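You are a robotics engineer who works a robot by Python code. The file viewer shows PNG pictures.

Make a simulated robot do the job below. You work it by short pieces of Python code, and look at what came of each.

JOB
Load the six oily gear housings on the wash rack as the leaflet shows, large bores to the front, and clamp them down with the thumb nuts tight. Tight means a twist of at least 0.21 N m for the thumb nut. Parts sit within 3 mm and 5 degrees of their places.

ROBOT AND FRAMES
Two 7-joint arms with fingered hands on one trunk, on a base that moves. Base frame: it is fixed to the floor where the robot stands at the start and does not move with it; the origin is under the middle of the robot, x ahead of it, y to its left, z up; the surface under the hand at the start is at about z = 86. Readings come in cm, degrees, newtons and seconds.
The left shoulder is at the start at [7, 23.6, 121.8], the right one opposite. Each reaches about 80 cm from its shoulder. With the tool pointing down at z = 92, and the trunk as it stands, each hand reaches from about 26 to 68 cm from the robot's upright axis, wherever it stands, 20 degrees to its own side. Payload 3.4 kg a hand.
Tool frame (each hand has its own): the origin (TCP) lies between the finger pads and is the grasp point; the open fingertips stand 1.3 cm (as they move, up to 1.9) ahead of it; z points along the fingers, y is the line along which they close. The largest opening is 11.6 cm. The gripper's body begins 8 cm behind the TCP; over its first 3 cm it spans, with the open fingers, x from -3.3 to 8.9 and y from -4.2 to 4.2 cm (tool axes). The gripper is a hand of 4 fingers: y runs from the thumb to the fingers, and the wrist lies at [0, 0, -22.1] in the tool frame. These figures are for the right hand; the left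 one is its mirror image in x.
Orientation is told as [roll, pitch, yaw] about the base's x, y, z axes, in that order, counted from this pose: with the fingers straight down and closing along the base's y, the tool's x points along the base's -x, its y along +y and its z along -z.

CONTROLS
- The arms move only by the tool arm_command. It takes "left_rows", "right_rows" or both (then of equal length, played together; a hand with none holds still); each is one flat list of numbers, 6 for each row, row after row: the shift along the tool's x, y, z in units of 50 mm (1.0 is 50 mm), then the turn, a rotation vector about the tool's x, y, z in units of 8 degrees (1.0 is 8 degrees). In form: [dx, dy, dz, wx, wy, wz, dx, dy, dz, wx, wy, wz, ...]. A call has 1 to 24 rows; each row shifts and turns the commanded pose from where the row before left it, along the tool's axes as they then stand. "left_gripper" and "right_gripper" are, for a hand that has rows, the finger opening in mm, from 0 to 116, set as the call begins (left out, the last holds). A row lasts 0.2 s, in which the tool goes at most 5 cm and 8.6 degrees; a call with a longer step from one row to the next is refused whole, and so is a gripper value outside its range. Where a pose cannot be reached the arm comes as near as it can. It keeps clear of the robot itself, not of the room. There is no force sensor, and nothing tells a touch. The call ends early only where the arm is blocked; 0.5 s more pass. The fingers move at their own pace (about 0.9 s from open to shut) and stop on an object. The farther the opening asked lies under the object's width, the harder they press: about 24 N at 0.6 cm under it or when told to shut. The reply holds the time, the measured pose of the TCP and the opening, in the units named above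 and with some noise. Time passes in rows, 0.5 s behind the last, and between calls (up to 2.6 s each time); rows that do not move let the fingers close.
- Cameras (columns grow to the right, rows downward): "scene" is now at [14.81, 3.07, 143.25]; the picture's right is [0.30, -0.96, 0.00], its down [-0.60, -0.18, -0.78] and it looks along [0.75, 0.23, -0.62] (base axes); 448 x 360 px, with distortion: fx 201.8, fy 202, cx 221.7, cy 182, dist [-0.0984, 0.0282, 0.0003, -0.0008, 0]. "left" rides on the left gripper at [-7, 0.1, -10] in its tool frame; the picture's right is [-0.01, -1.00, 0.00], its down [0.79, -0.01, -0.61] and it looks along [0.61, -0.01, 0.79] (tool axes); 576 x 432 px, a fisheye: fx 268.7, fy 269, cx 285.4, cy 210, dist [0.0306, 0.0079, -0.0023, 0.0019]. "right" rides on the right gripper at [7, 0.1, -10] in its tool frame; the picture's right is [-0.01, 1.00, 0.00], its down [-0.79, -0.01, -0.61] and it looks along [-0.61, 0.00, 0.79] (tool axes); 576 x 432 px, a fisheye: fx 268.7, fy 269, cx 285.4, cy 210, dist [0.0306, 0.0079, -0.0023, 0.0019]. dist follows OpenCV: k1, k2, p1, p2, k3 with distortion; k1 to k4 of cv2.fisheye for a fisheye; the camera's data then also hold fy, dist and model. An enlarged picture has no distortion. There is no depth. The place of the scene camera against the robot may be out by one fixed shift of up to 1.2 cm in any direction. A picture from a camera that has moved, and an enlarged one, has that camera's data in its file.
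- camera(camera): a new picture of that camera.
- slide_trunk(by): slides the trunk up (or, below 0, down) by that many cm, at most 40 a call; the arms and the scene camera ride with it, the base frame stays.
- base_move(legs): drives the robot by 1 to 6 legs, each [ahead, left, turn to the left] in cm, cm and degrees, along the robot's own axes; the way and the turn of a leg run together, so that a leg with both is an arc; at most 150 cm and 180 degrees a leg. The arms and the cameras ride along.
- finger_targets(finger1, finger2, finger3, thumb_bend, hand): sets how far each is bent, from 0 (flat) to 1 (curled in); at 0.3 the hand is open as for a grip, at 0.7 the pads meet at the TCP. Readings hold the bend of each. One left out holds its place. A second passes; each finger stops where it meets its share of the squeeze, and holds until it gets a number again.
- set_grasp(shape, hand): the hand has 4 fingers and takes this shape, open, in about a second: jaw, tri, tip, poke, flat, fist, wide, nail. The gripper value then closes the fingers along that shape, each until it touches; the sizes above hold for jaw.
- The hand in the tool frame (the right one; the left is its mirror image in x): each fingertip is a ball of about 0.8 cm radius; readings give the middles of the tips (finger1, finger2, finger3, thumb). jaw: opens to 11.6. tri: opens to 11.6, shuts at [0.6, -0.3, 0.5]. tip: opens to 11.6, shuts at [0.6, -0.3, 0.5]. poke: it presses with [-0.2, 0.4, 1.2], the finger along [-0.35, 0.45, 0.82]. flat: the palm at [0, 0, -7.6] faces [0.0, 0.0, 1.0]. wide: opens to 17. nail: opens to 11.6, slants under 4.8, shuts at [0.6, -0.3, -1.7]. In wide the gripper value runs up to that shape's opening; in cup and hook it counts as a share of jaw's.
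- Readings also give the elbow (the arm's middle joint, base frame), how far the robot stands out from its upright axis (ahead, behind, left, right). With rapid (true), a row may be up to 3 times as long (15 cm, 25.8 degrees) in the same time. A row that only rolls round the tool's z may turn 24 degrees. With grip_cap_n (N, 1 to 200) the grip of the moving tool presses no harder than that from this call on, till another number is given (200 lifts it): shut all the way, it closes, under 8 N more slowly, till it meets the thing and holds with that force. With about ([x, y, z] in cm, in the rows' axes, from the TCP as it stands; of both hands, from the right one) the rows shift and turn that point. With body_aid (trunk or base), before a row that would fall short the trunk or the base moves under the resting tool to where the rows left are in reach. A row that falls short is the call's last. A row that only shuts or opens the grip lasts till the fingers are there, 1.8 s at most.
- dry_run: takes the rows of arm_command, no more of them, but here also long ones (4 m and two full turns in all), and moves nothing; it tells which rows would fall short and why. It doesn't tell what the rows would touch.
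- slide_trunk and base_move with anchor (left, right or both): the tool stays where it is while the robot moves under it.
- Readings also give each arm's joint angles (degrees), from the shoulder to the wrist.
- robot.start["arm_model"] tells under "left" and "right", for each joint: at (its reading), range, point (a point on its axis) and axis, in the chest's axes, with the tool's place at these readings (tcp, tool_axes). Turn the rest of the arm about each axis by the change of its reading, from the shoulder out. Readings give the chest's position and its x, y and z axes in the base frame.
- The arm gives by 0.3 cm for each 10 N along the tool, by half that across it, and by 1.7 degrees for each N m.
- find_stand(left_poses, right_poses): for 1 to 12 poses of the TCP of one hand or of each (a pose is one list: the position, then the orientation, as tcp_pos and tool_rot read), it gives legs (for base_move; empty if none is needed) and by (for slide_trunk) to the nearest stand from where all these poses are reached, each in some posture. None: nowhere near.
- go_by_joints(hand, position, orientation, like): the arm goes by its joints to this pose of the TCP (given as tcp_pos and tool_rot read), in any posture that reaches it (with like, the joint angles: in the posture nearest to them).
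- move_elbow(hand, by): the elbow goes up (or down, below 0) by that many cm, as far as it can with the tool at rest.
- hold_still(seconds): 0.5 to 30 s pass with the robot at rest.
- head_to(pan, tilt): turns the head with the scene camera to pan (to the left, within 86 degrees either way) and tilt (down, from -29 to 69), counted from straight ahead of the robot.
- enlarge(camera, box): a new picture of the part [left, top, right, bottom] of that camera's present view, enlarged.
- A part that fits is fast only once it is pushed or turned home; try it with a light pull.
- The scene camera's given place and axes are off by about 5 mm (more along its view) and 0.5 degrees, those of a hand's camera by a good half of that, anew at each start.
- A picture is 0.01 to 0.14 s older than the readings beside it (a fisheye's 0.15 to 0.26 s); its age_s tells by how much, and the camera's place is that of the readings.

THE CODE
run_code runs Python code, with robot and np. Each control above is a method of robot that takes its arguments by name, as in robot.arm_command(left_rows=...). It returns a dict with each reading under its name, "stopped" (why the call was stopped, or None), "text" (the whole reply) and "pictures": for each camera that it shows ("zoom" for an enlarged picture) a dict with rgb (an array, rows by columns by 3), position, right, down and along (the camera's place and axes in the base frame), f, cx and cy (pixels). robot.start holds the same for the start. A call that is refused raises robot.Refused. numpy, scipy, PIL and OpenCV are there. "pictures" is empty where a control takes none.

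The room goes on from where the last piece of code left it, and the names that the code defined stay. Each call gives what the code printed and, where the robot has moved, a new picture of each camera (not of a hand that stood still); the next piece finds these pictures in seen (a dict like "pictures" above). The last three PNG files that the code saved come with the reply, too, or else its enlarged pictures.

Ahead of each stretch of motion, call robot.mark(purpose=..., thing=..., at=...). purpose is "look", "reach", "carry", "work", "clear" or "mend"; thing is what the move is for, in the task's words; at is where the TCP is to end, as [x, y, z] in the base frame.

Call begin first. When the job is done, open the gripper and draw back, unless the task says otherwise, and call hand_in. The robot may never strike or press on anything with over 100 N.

Request:
begin()

```text
The code runs in /workdir/runs/start0.
time: 0.0
left_tcp_pos: [47.09, 32.01, 112.38]
left_tool_rot: [-0.1, 0.1, 0.0]
left_finger_gap: 11.59
left_shape: jaw
left_bend: [0.3, 0.3, 0.3, 0.3]
left_fingertips: [[-1.86, 6.68, 0.42], [1.81, 6.59, 0.53], [1.82, -6.57, 0.46], [-1.83, -6.55, 0.5]]
left_joint angles: [87.2, 60.7, -63.7, 97.2, -88.3, 113.7, -53.5]
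left_elbow: [22.76, 46.18, 122.13]
right_tcp_pos: [50.42, -5.28, 121.41]
right_tool_rot: [-0.1, 0.1, 0.1]
right_finger_gap: 11.61
right_shape: jaw
right_bend: [0.3, 0.3, 0.3, 0.3]
right_fingertips: [[1.88, 6.64, 0.47], [-1.88, 6.57, 0.53], [-1.85, -6.63, 0.47], [1.9, -6.63, 0.54]]
right_joint angles: [126.4, 12.9, -105.6, 66.1, -55.2, 98.7, 141.0]
right_elbow: [29.54, -27.14, 137.33]
trunk travel left (down, up): [-72.5, 21.5]
robot x, y, heading: [0.12, 0.42, 0.3]
stands out: [56.6, 26.3, 53.5, 34.2]
chest position: [0.36, 0.14, 121.82]
chest axes: [[1.0, 0.0, -0.003], [0.0, 1.0, -0.0011], [0.003, 0.0011, 1.0]]
head pan, tilt: [17.2, 38.4]
at 0 s; pictures: scene, right, left
```

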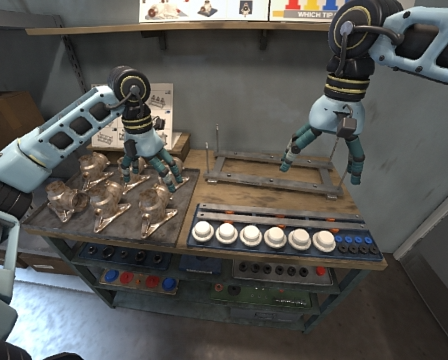

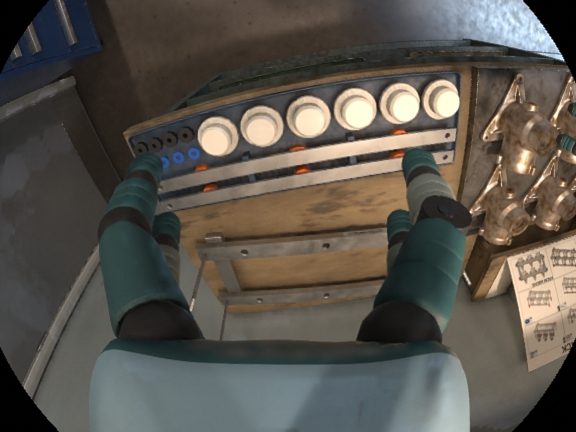

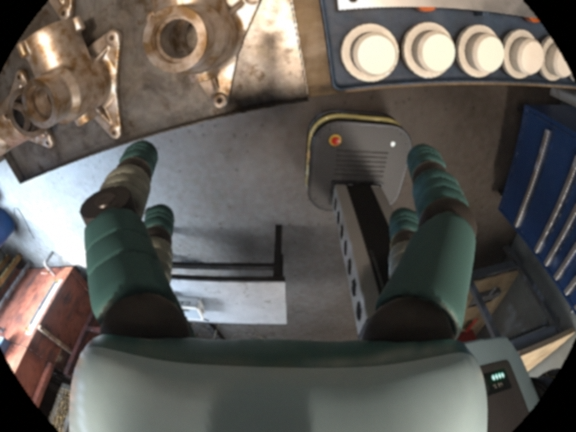

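```python
from PIL import Image
import cv2, json
print(robot.start.keys())
print(json.dumps(robot.start['arm_model'],default=str))
for k,v in robot.start['pictures'].items():
    print(k,{a:(b if a!='rgb' else b.shape) for a,b in v.items()})
def zoom(cam,box,name=None):
    r=robot.enlarge(camera=cam,box=box)
    p=r['pictures']['zoom']
    if name: Image.fromarray(p['rgb']).save(name)
    return p
z1=zoom('scene',[85,75,195,165],'z1.png')
z2=zoom('right',[480,230,576,380],'z2.png')
z3=zoom('scene',[180,110,390,280],'z3.png')
print({a:(b if a!='rgb' else b.shape) for a,b in z1.items()})
```

```text
dict_keys(['stopped', 'text', 'time', 'left_tcp_pos', 'left_tool_rot', 'left_finger_gap', 'left_shape', 'left_bend', 'left_fingertips', 'left_joint angles', 'left_elbow', 'right_tcp_pos', 'right_tool_rot', 'right_finger_gap', 'right_shape', 'right_bend', 'right_fingertips', 'right_joint angles', 'right_elbow', 'trunk travel left (down, up)', 'robot x, y, heading', 'stands out', 'chest position', 'chest axes', 'head pan, tilt', 'pictures', 'arm_model'])
{"left": {"at": [87.23, 60.73, -63.74, 97.19, -88.32, 113.73, -53.46], "range": [[-66.0, 170.0], [-23.0, 147.0], [-147.0, 147.0], [2.0, 144.0], [-164.0, 164.0], [-115.0, 115.0], [-172.0, 172.0]], "point": [[6.64, 16.79, 0.05], [6.64, 23.48, 0.05], [10.64, 30.64, -0.12], [22.29, 46.08, 0.64], [31.1, 43.11, 4.66], [46.25, 31.88, 13.03], [46.28, 31.88, 7.53]], "axis": [[0.0, -1.0, -0.0011], [0.0454, -0.0011, 0.999], [-0.4884, -0.8724, 0.0213], [0.3448, -0.2153, -0.9137], [-0.7342, 0.5446, -0.4054], [0.5947, 0.8039, 0.0028], [-0.0043, -0.0004, 1.0]], "slides": [false, false, false, false, false, false, false], "tcp": [46.35, 31.88, -9.12], "tool_axes": [[-1.0, -0.0008, -0.0043], [-0.0008, 1.0, 0.0004], [0.0043, 0.0004, -1.0]]}, "right":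 {"at": [126.4, 12.91, -105.6, 66.11, -55.23, 98.73, 140.98], "range": [[-66.0, 170.0], [-23.0, 147.0], [-147.0, 147.0], [2.0, 144.0], [-164.0, 164.0], [-115.0, 115.0], [-172.0, 172.0]], "point": [[6.64, -17.05, 0.01], [6.64, -23.74, 0.0], [13.06, -25.58, 4.77], [29.0, -27.18, 15.63], [36.71, -21.4, 18.77], [49.53, -5.55, 21.98], [49.56, -5.55, 16.48]], "axis": [[0.0, -1.0, -0.0011], [0.5958, 0.0009, -0.8031], [0.7828, -0.2241, 0.5805], [-0.5256, 0.2613, 0.8096], [0.6215, 0.7677, 0.1557], [-0.7769, 0.6296, -0.0031], [0.0049, 0.0011, -1.0]], "slides": [false, false, false, false, false, false, false], "tcp": [49.64, -5.53, -0.16], "tool_axes": [[-1.0, 0.0001, -0.0049], [0.0001, 1.0, 0.0011], [0.0049, 0.0011, -1.0]]}}
scene {'position': array([ 14.81,   3.07, 143.25]), 'right': array([ 2.963e-01, -9.551e-01,  1.000e-04]), 'down': array([-0.5951, -0.1847, -0.7822]), 'along': array([ 0.7471,  0.2317, -0.6231]), 'f': 201.8, 'cx': 221.7, 'cy': 182.0, 'fy': 202.0, 'dist': array([-0.0984,  0.0282,  0.0003, -0.0008,  0.    ]), 'model': 'radial', 'age_s': 0.028, 'rgb': (360, 448, 3)}
right {'position': array([ 43.45,  -5.19, 131.46]), 'right': array([9.2e-03, 1.0e+00, 9.0e-04]), 'down': array([ 0.7961, -0.0079,  0.6051]), 'along': array([ 0.6051, -0.0049, -0.7962]), 'f': 268.7, 'cx': 285.4, 'cy': 210.0, 'fy': 269.0, 'dist': array([ 0.0306,  0.0079, -0.0023,  0.0019]), 'model': 'fisheye', 'age_s': 0.168, 'rgb': (432, 576, 3)}
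left {'position': array([ 54.  ,  32.26, 122.4 ]), 'right': array([ 0.0103, -1.    ,  0.0017]), 'down': array([-0.7929, -0.0072,  0.6092]), 'along': array([-0.6092, -0.0076, -0.793 ]), 'f': 268.7, 'cx': 285.4, 'cy': 210.0, 'fy': 269.0, 'dist': array([ 0.0306,  0.0079, -0.0023,  0.0019]), 'model': 'fisheye', 'age_s': 0.202, 'rgb': (432, 576, 3)}
{'position': array([ 14.81,   3.07, 143.25]), 'right': array([ 2.963e-01, -9.551e-01,  1.000e-04]), 'down': array([-0.5951, -0.1847, -0.7822]), 'along': array([ 0.7471,  0.2317, -0.6231]), 'f': 745.3, 'cx': 542.1, 'cy': 421.0, 'age_s': 0.028, 'rgb': (358, 448, 3)}
at 0 s; pictures: z1.png, z2.png, z3.png
```

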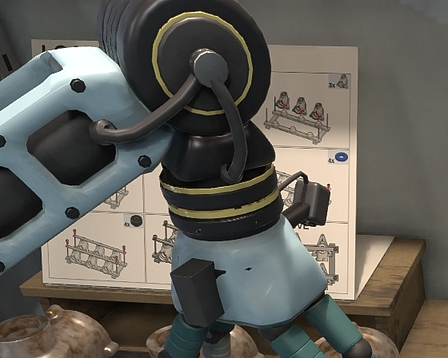

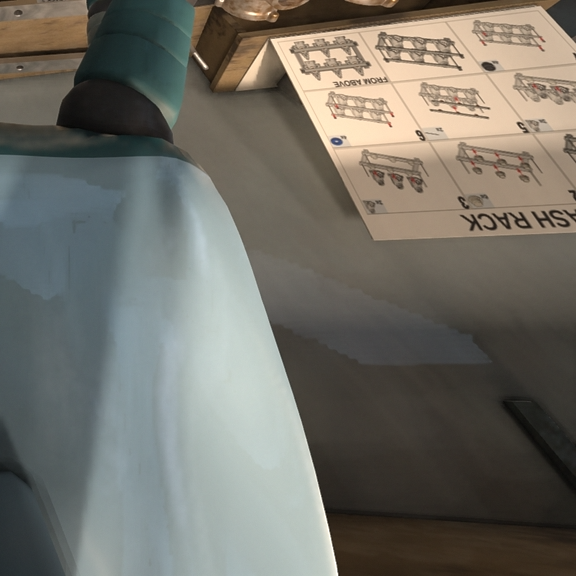

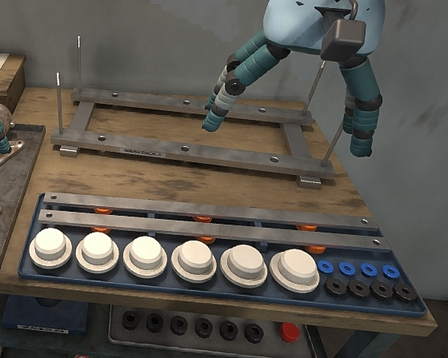

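```python
z1=zoom('right',[505,235,576,370],'z1.png')
Image.fromarray(z1['rgb']).rotate(180).save('z1.png')
z2=zoom('scene',[10,130,210,260],'z2.png')
z3=zoom('scene',[130,0,340,60],'z3.png')
```

```text
at 0 s; pictures: z1.png, z2.png, z3.png
```

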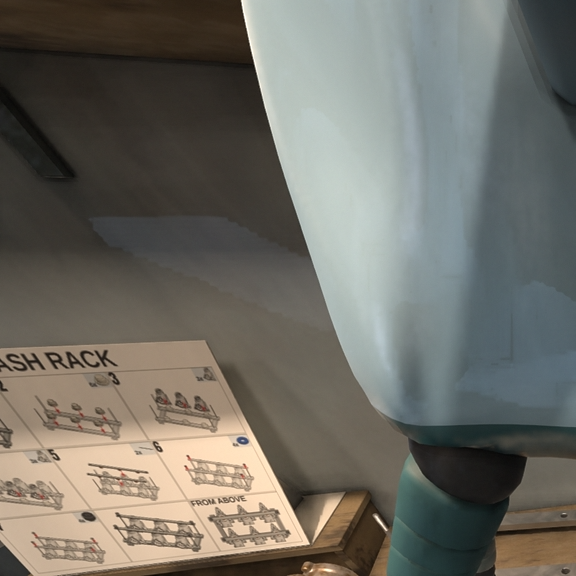

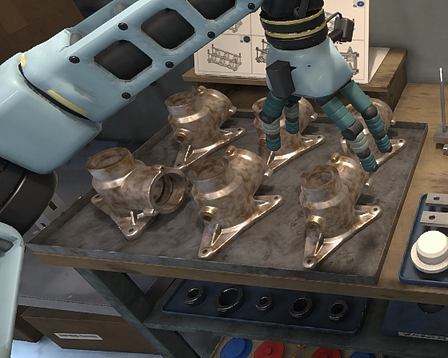

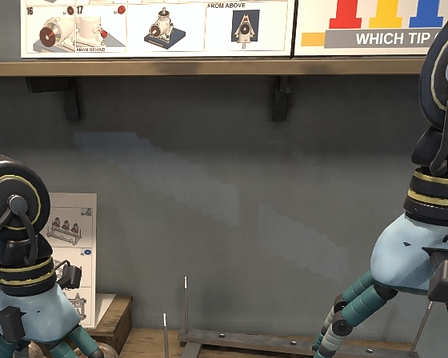

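```python
z1=zoom('right',[515,240,576,301])
Image.fromarray(z1['rgb']).rotate(180).resize((1000,1000),Image.LANCZOS).save('z1.png')
z2=zoom('right',[515,290,576,351])
Image.fromarray(z2['rgb']).rotate(180).resize((1000,1000),Image.LANCZOS).save('z2.png')
```

```text
at 0 s; pictures: z1.png, z2.png
```

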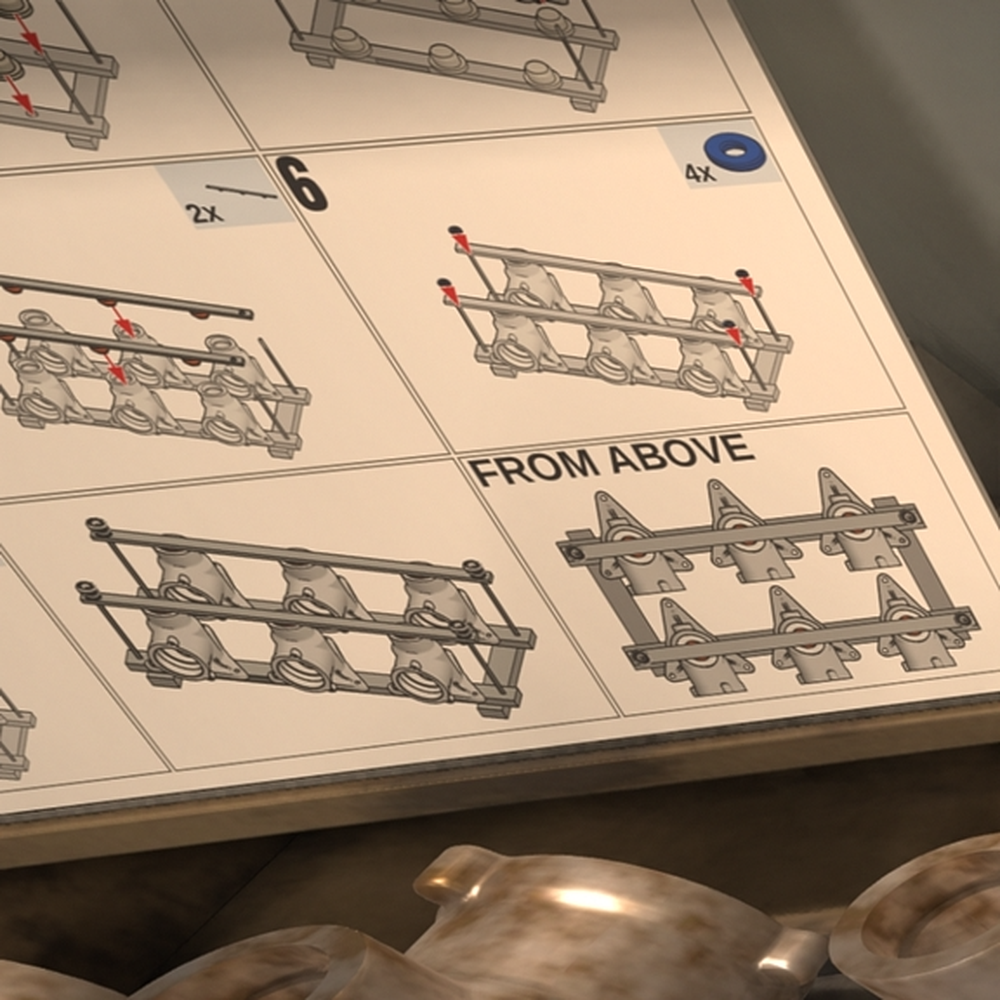

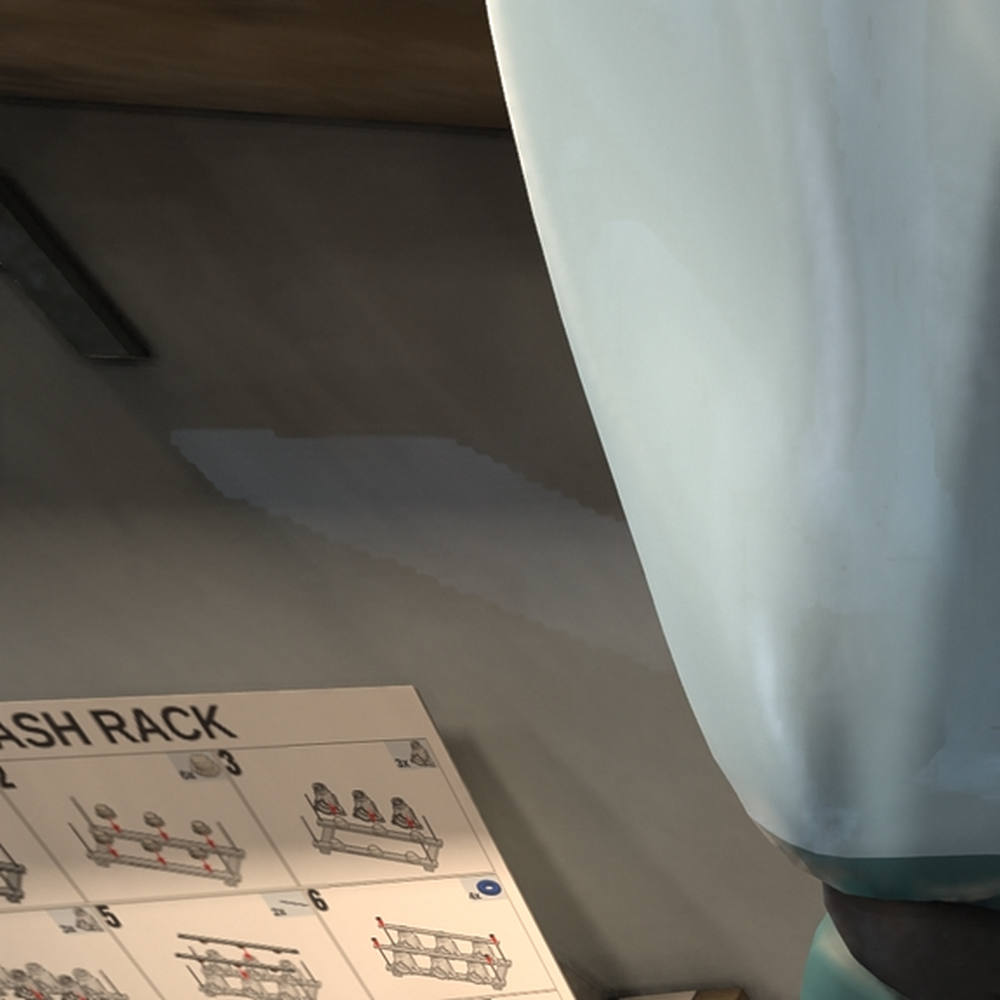

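```python
def zr(box,name,sz=900):
    z=zoom('right',box)
    Image.fromarray(z['rgb']).rotate(180).resize((sz,sz),Image.LANCZOS).save(name)
    return z
zr([546,275,576,305],'z1.png'); zr([520,286,550,316],'z2.png'); zr([546,248,576,278],'z3.png')
```

```text
at 0 s; pictures: z1.png, z2.png, z3.png
```

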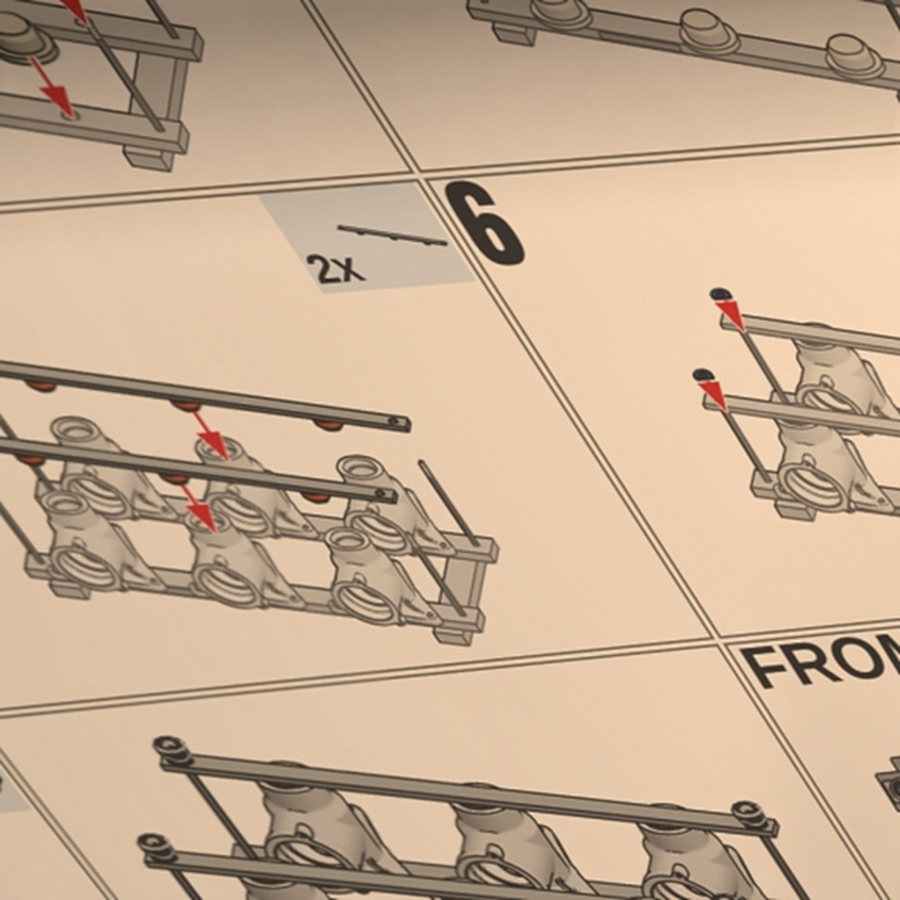

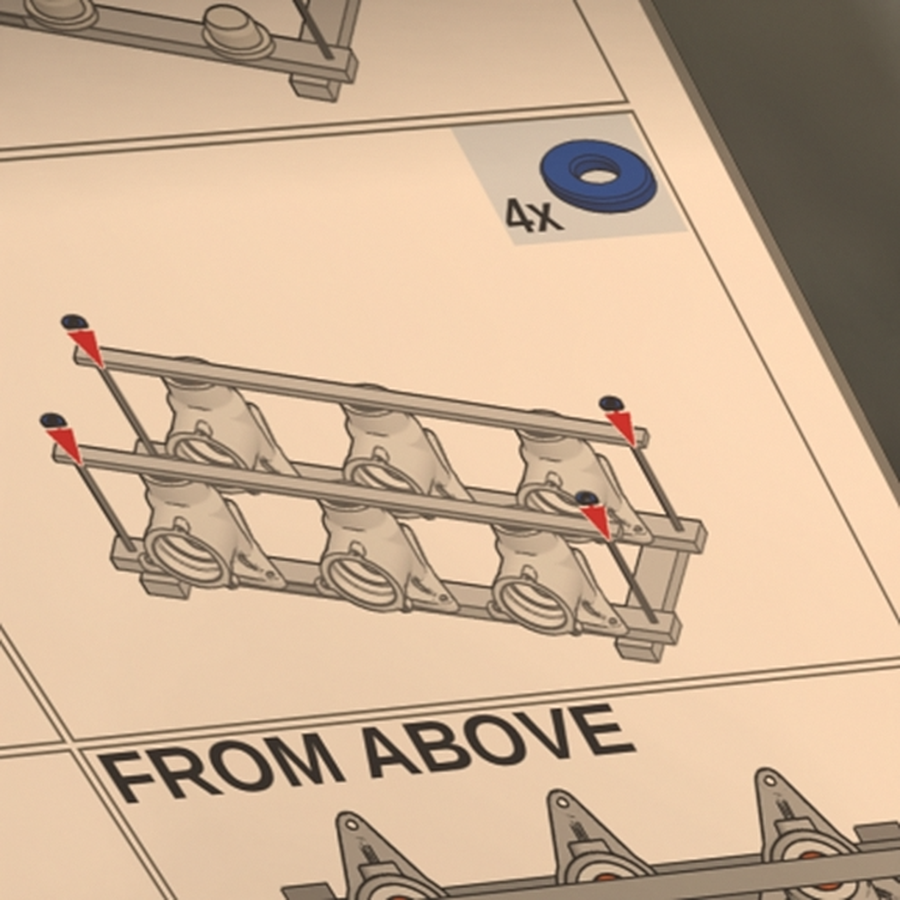

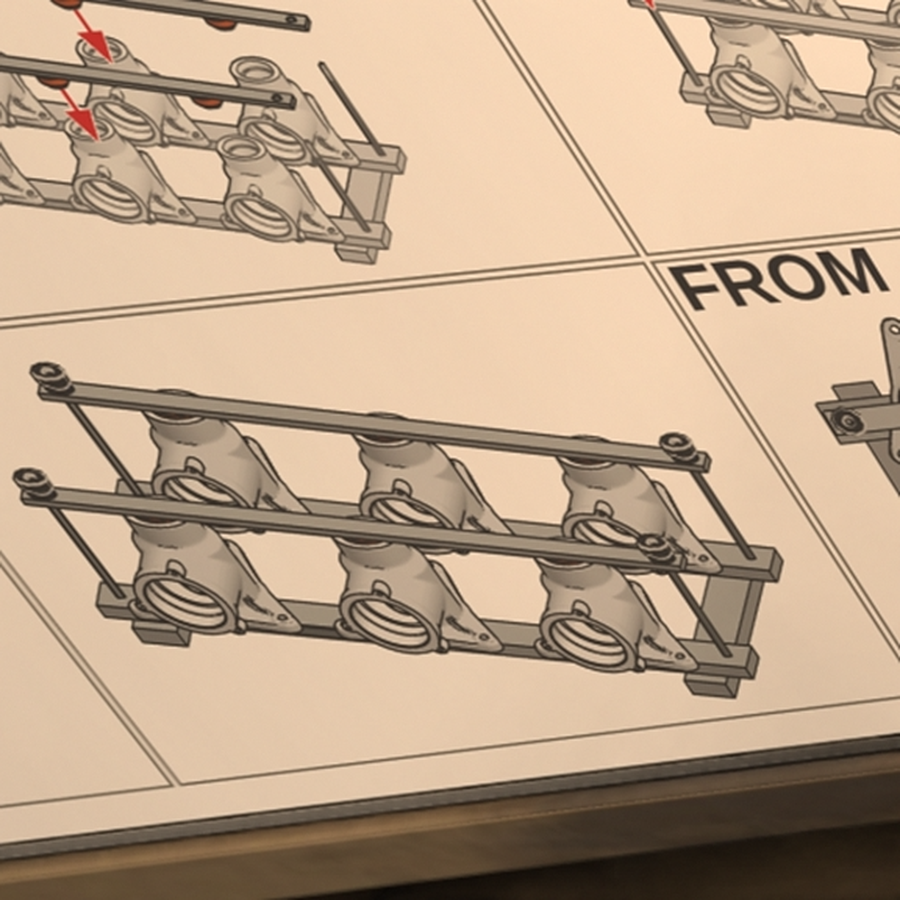

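```python
src='''
import numpy as np, cv2
from PIL import Image, ImageDraw
from scipy.spatial.transform import Rotation as Rot
from scipy.optimize import least_squares
def camR(p):
    R=np.array([p['right'],p['down'],p['along']],float).T
    u,s,vt=np.linalg.svd(R); return u@vt
def ray(p,u,v):
    fx=p['f']; fy=p.get('fy',fx); m=p.get('model')
    K=np.array([[fx,0,p['cx']],[0,fy,p['cy']],[0,0,1.]])
    if m=='fisheye':
        x=(u-p['cx'])/fx; y=(v-p['cy'])/fy; td=np.hypot(x,y); k=p['dist']; th=td
        for i in range(20):
            th=th-(th*(1+k[0]*th**2+k[1]*th**4+k[2]*th**6+k[3]*th**8)-td)/(1+3*k[0]*th**2+5*k[1]*th**4+7*k[2]*th**6+9*k[3]*th**8)
        d=np.array([np.sin(th)*x/max(td,1e-9),np.sin(th)*y/max(td,1e-9),np.cos(th)])
    elif m=='radial':
        q=cv2.undistortPointsIter(np.array([[[u,v]]],float),K,np.array(p['dist'],float),None,None,(3,100,1e-9))[0,0]; d=np.array([q[0],q[1],1])
    else: d=np.array([(u-p['cx'])/fx,(v-p['cy'])/fy,1])
    d=camR(p)@d
    return np.array(p['position'],float),d/np.linalg.norm(d)
def proj(p,P):
    P=np.array(P,float); one=P.ndim==1; P=np.atleast_2d(P)
    c=(P-np.array(p['position']))@camR(p); fx=p['f']; fy=p.get('fy',fx); m=p.get('model')
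    if m=='fisheye':
        r=np.hypot(c[:,0],c[:,1]); th=np.arctan2(r,c[:,2]); k=p['dist']
        td=th*(1+k[0]*th**2+k[1]*th**4+k[2]*th**6+k[3]*th**8); x=td*c[:,0]/np.maximum(r,1e-9); y=td*c[:,1]/np.maximum(r,1e-9)
    else:
        x=c[:,0]/c[:,2]; y=c[:,1]/c[:,2]
        if m=='radial':
            k1,k2,p1,p2,k3=p['dist']; r2=x*x+y*y; g=1+k1*r2+k2*r2**2+k3*r2**3
            x,y=x*g+2*p1*x*y+p2*(r2+2*x*x), y*g+p1*(r2+2*y*y)+2*p2*x*y
    o=np.c_[fx*x+p['cx'],fy*y+p['cy']]
    return o[0] if one else o
def onz(p,u,v,z):
    o,d=ray(p,u,v); return o+d*(z-o[2])/d[2]
def tri(*obs):
    A=np.zeros((3,3)); b=np.zeros(3); rs=[ray(*o) for o in obs]
    for o,d in rs:
        M=np.eye(3)-np.outer(d,d); A+=M; b+=M@o
    P=np.linalg.solve(A,b)
    return P,[round(float(np.linalg.norm(np.cross(P-o,d))),3) for o,d in rs]
R0=np.diag([-1.,1,-1])
def rpy2R(r): return Rot.from_euler('xyz',r,degrees=True).as_matrix()@R0
def R2rpy(R): return Rot.from_matrix(R@R0.T).as_euler('xyz',degrees=True)
def show(p,name,scale=2,grid=50,pts=None,crop=None,lines=None,gain=1.0):
    a=p['rgb']
    if gain!=1.0: a=(255*(a/255.)**(1/gain)).astype(np.uint8)
    im=Image.fromarray(a); x0=y0=0
    if crop: im=im.crop(crop); x0,y0=crop[:2]
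    W,H=im.size; im=im.resize((int(W*scale),int(H*scale)),Image.BICUBIC); d=ImageDraw.Draw(im)
    T=lambda u,v:((u-x0+.5)*scale,(v-y0+.5)*scale)
    if grid:
        for x in range(-(-x0//grid)*grid,x0+W,grid):
            X=T(x,0)[0]; d.line([X,0,X,8],fill=(255,255,0)); d.text((X+2,8),str(x),fill=(255,255,0))
            for y in range(-(-y0//grid)*grid,y0+H,grid):
                X,Y=T(x,y); d.line([X-2,Y,X+2,Y],fill=(0,255,255)); d.line([X,Y-2,X,Y+2],fill=(0,255,255))
        for y in range(-(-y0//grid)*grid,y0+H,grid):
            Y=T(0,y)[1]; d.line([0,Y,8,Y],fill=(255,255,0)); d.text((10,Y-5),str(y),fill=(255,255,0))
    if pts is not None:
        for u,v in np.atleast_2d(pts):
            X,Y=T(u,v); d.line([X-4,Y,X+4,Y],fill=(255,0,0)); d.line([X,Y-4,X,Y+4],fill=(255,0,0))
    if lines is not None:
        for L in lines: d.line([T(u,v) for u,v in L],fill=(0,255,0))
    im.save(name)
def circ(c,r,n=48):
    a=np.linspace(0,2*np.pi,n); return np.c_[c[0]+r*np.cos(a),c[1]+r*np.sin(a),np.full(n,c[2])]
'''
open('geo.py','w').write(src); exec(src)
np.set_printoptions(precision=2,suppress=True,linewidth=150)
S0=robot.start['pictures']
A1=zoom('scene',[190,110,290,200]); show(A1,'z1.png',2.4)
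A2=zoom('scene',[270,125,370,215]); show(A2,'z2.png',2.4)
A3=zoom('right',[170,200,400,350]); show(A3,'z3.png',2)
for a in (A1,A2,A3): print({k:(b if k!='rgb' else b.shape) for k,b in a.items()})
```

```text
{'position': array([ 14.81,   3.07, 143.25]), 'right': array([ 0.3 , -0.96,  0.  ]), 'down': array([-0.6 , -0.18, -0.78]), 'along': array([ 0.75,  0.23, -0.62]), 'f': 786.6, 'cx': 150.2, 'cy': 287.3, 'age_s': 0.028, 'rgb': (358, 448, 3)}
{'position': array([ 14.81,   3.07, 143.25]), 'right': array([ 0.3 , -0.96,  0.  ]), 'down': array([-0.6 , -0.18, -0.78]), 'along': array([ 0.75,  0.23, -0.62]), 'f': 760.0, 'cx': -163.8, 'cy': 227.4, 'age_s': 0.028, 'rgb': (358, 448, 3)}
{'position': array([ 43.45,  -5.19, 131.46]), 'right': array([0.01, 1.  , 0.  ]), 'down': array([ 0.8 , -0.01,  0.61]), 'along': array([ 0.61, -0.  , -0.8 ]), 'f': 579.5, 'cx': 288.9, 'cy': 124.1, 'age_s': 0.168, 'rgb': (576, 576, 3)}
at 0 s; pictures: z1.png, z2.png, z3.png
```

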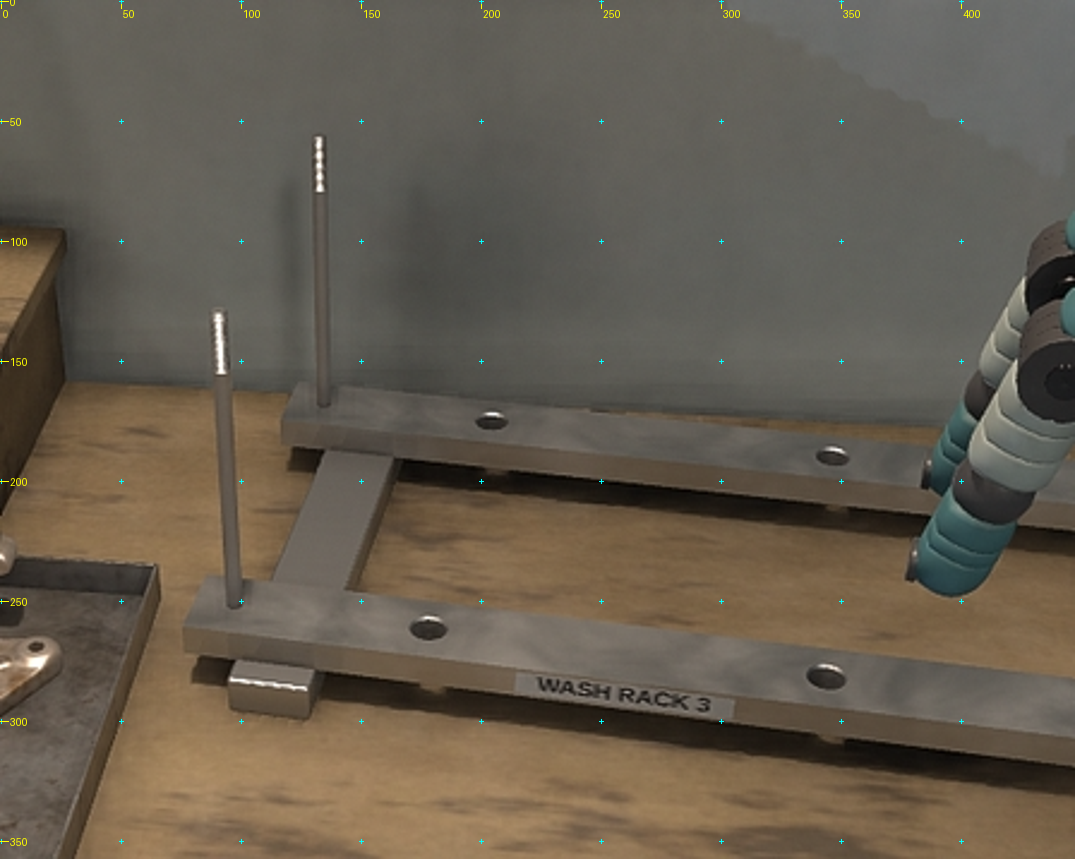

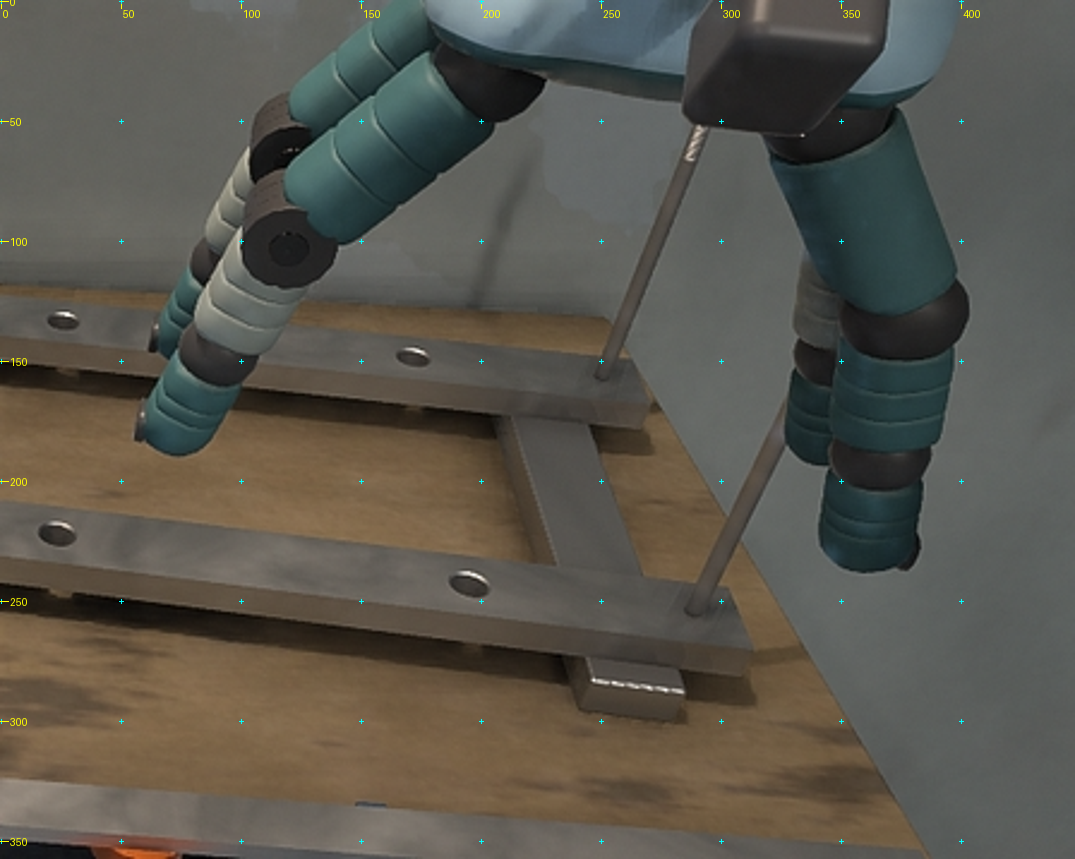

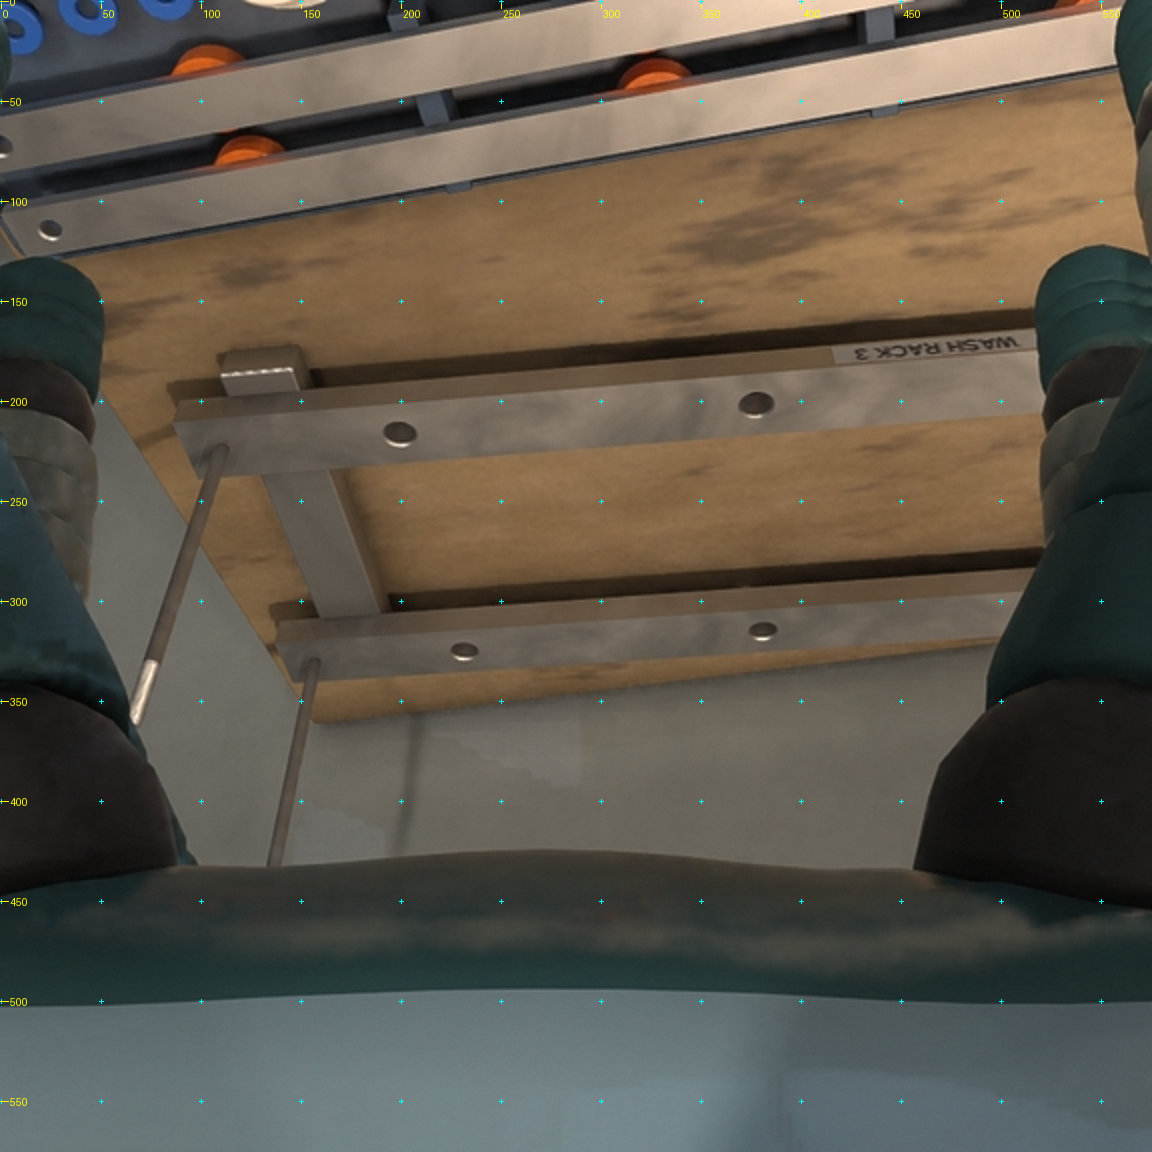

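```python
def D(p,X,Y,s,crop=(0,0)): return (p,X/s-.5+crop[0],Y/s-.5+crop[1])
print('front mid',tri(D(A1,826,676,2.4),D(A2,57,533,2.4),D(A3,756,404,2)))
print('front right',tri(D(A2,469,583,2.4),D(A3,400,433,2)))
print('back mid',tri(D(A1,832,456,2.4),D(A3,763,631,2)))
print('back right',tri(D(A2,412,356,2.4),D(A3,464,651,2)))
print('stud FR',tri(D(A2,695,610,2.4),D(A3,220,450,2)))
print('stud BR',tri(D(A2,603,376,2.4),D(A3,314,661,2)))
B1=zoom('scene',[185,195,285,265]); show(B1,'z1.png',2.4)
B2=zoom('scene',[285,200,385,270]); show(B2,'z2.png',2.4)
B3=zoom('right',[125,90,295,220]); show(B3,'z3.png',2)
```

```text
front mid (array([82.09,  2.87, 92.84]), [0.082, 0.065, 0.148])
front right (array([ 82.34, -13.93,  94.05]), [0.19, 0.19])
back mid (array([98.73,  4.53, 93.72]), [0.215, 0.215])
back right (array([ 95.25, -11.47,  96.94]), [0.003, 0.003])
stud FR (array([ 84.67, -23.15,  92.95]), [0.36, 0.36])
stud BR (array([ 93.43, -18.81,  98.55]), [0.288, 0.288])
at 0 s; pictures: z1.png, z2.png, z3.png
```

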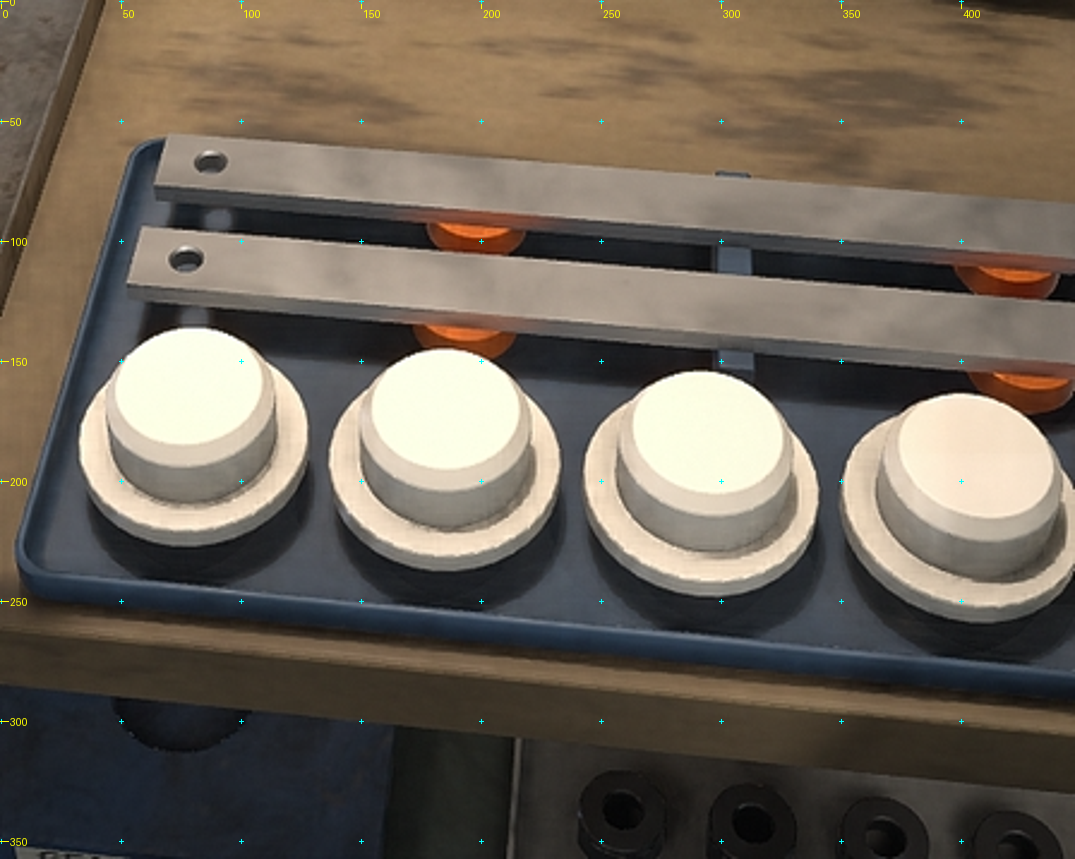

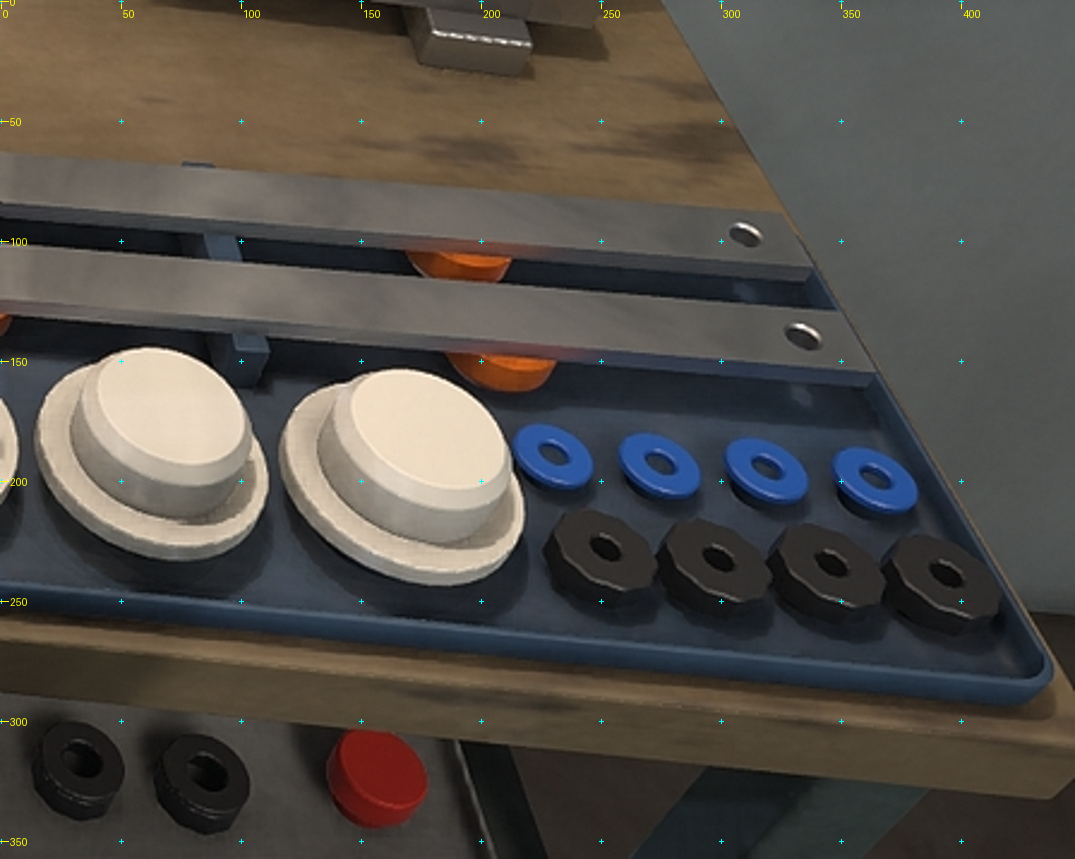

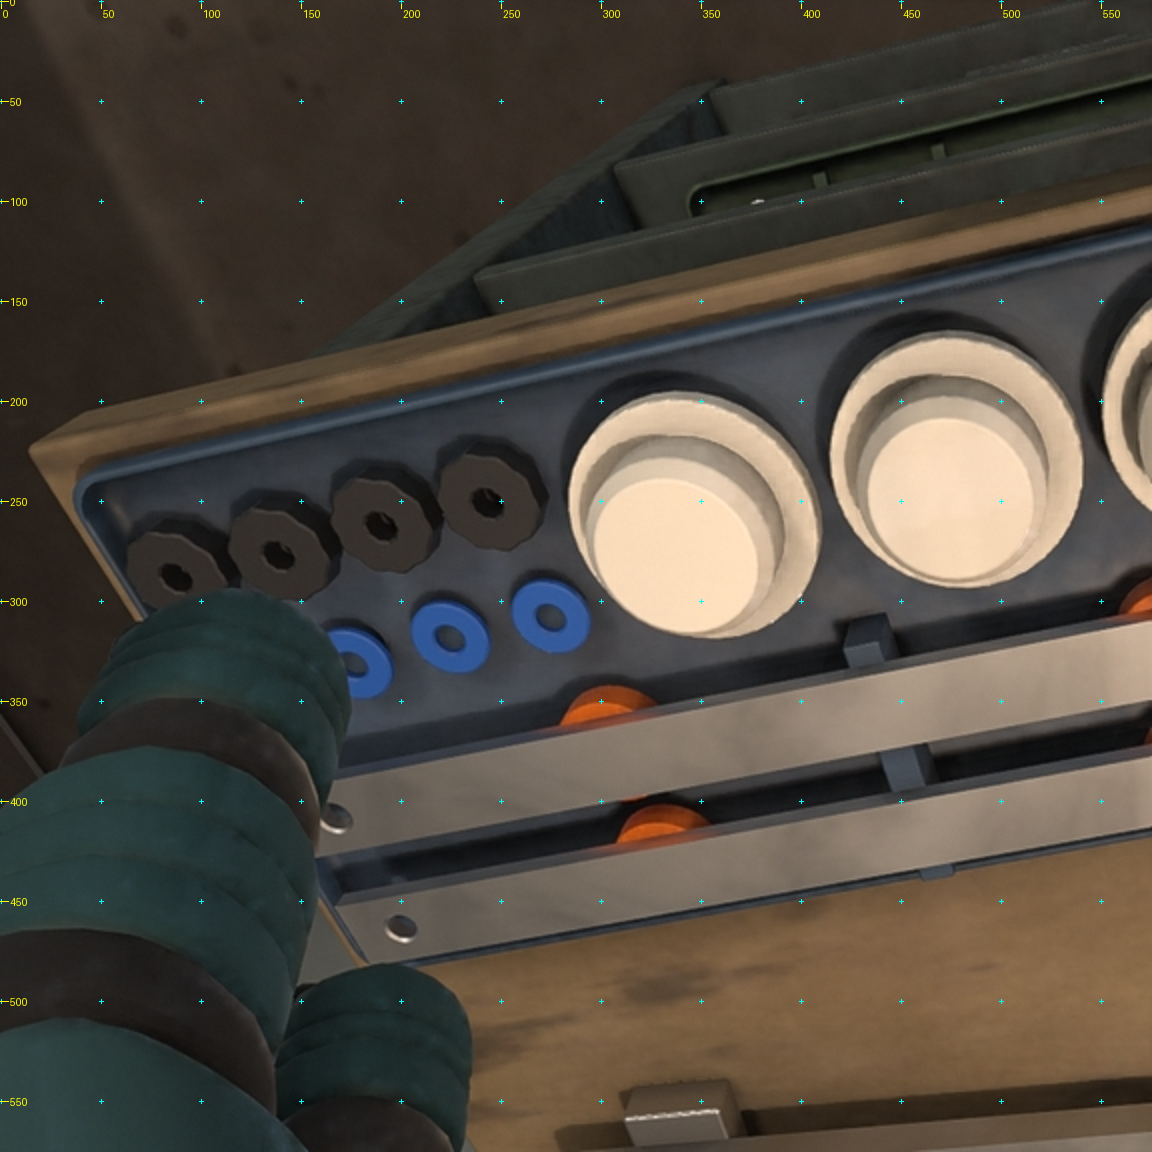

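```python
C1=zoom('left',[310,0,576,110]); show(C1,'z1.png',2)
C2=zoom('right',[280,60,480,190]); show(C2,'z2.png',2)
C3=zoom('left',[0,0,310,190]); show(C3,'z3.png',2)
```

```text
at 0 s; pictures: z1.png, z2.png, z3.png
```

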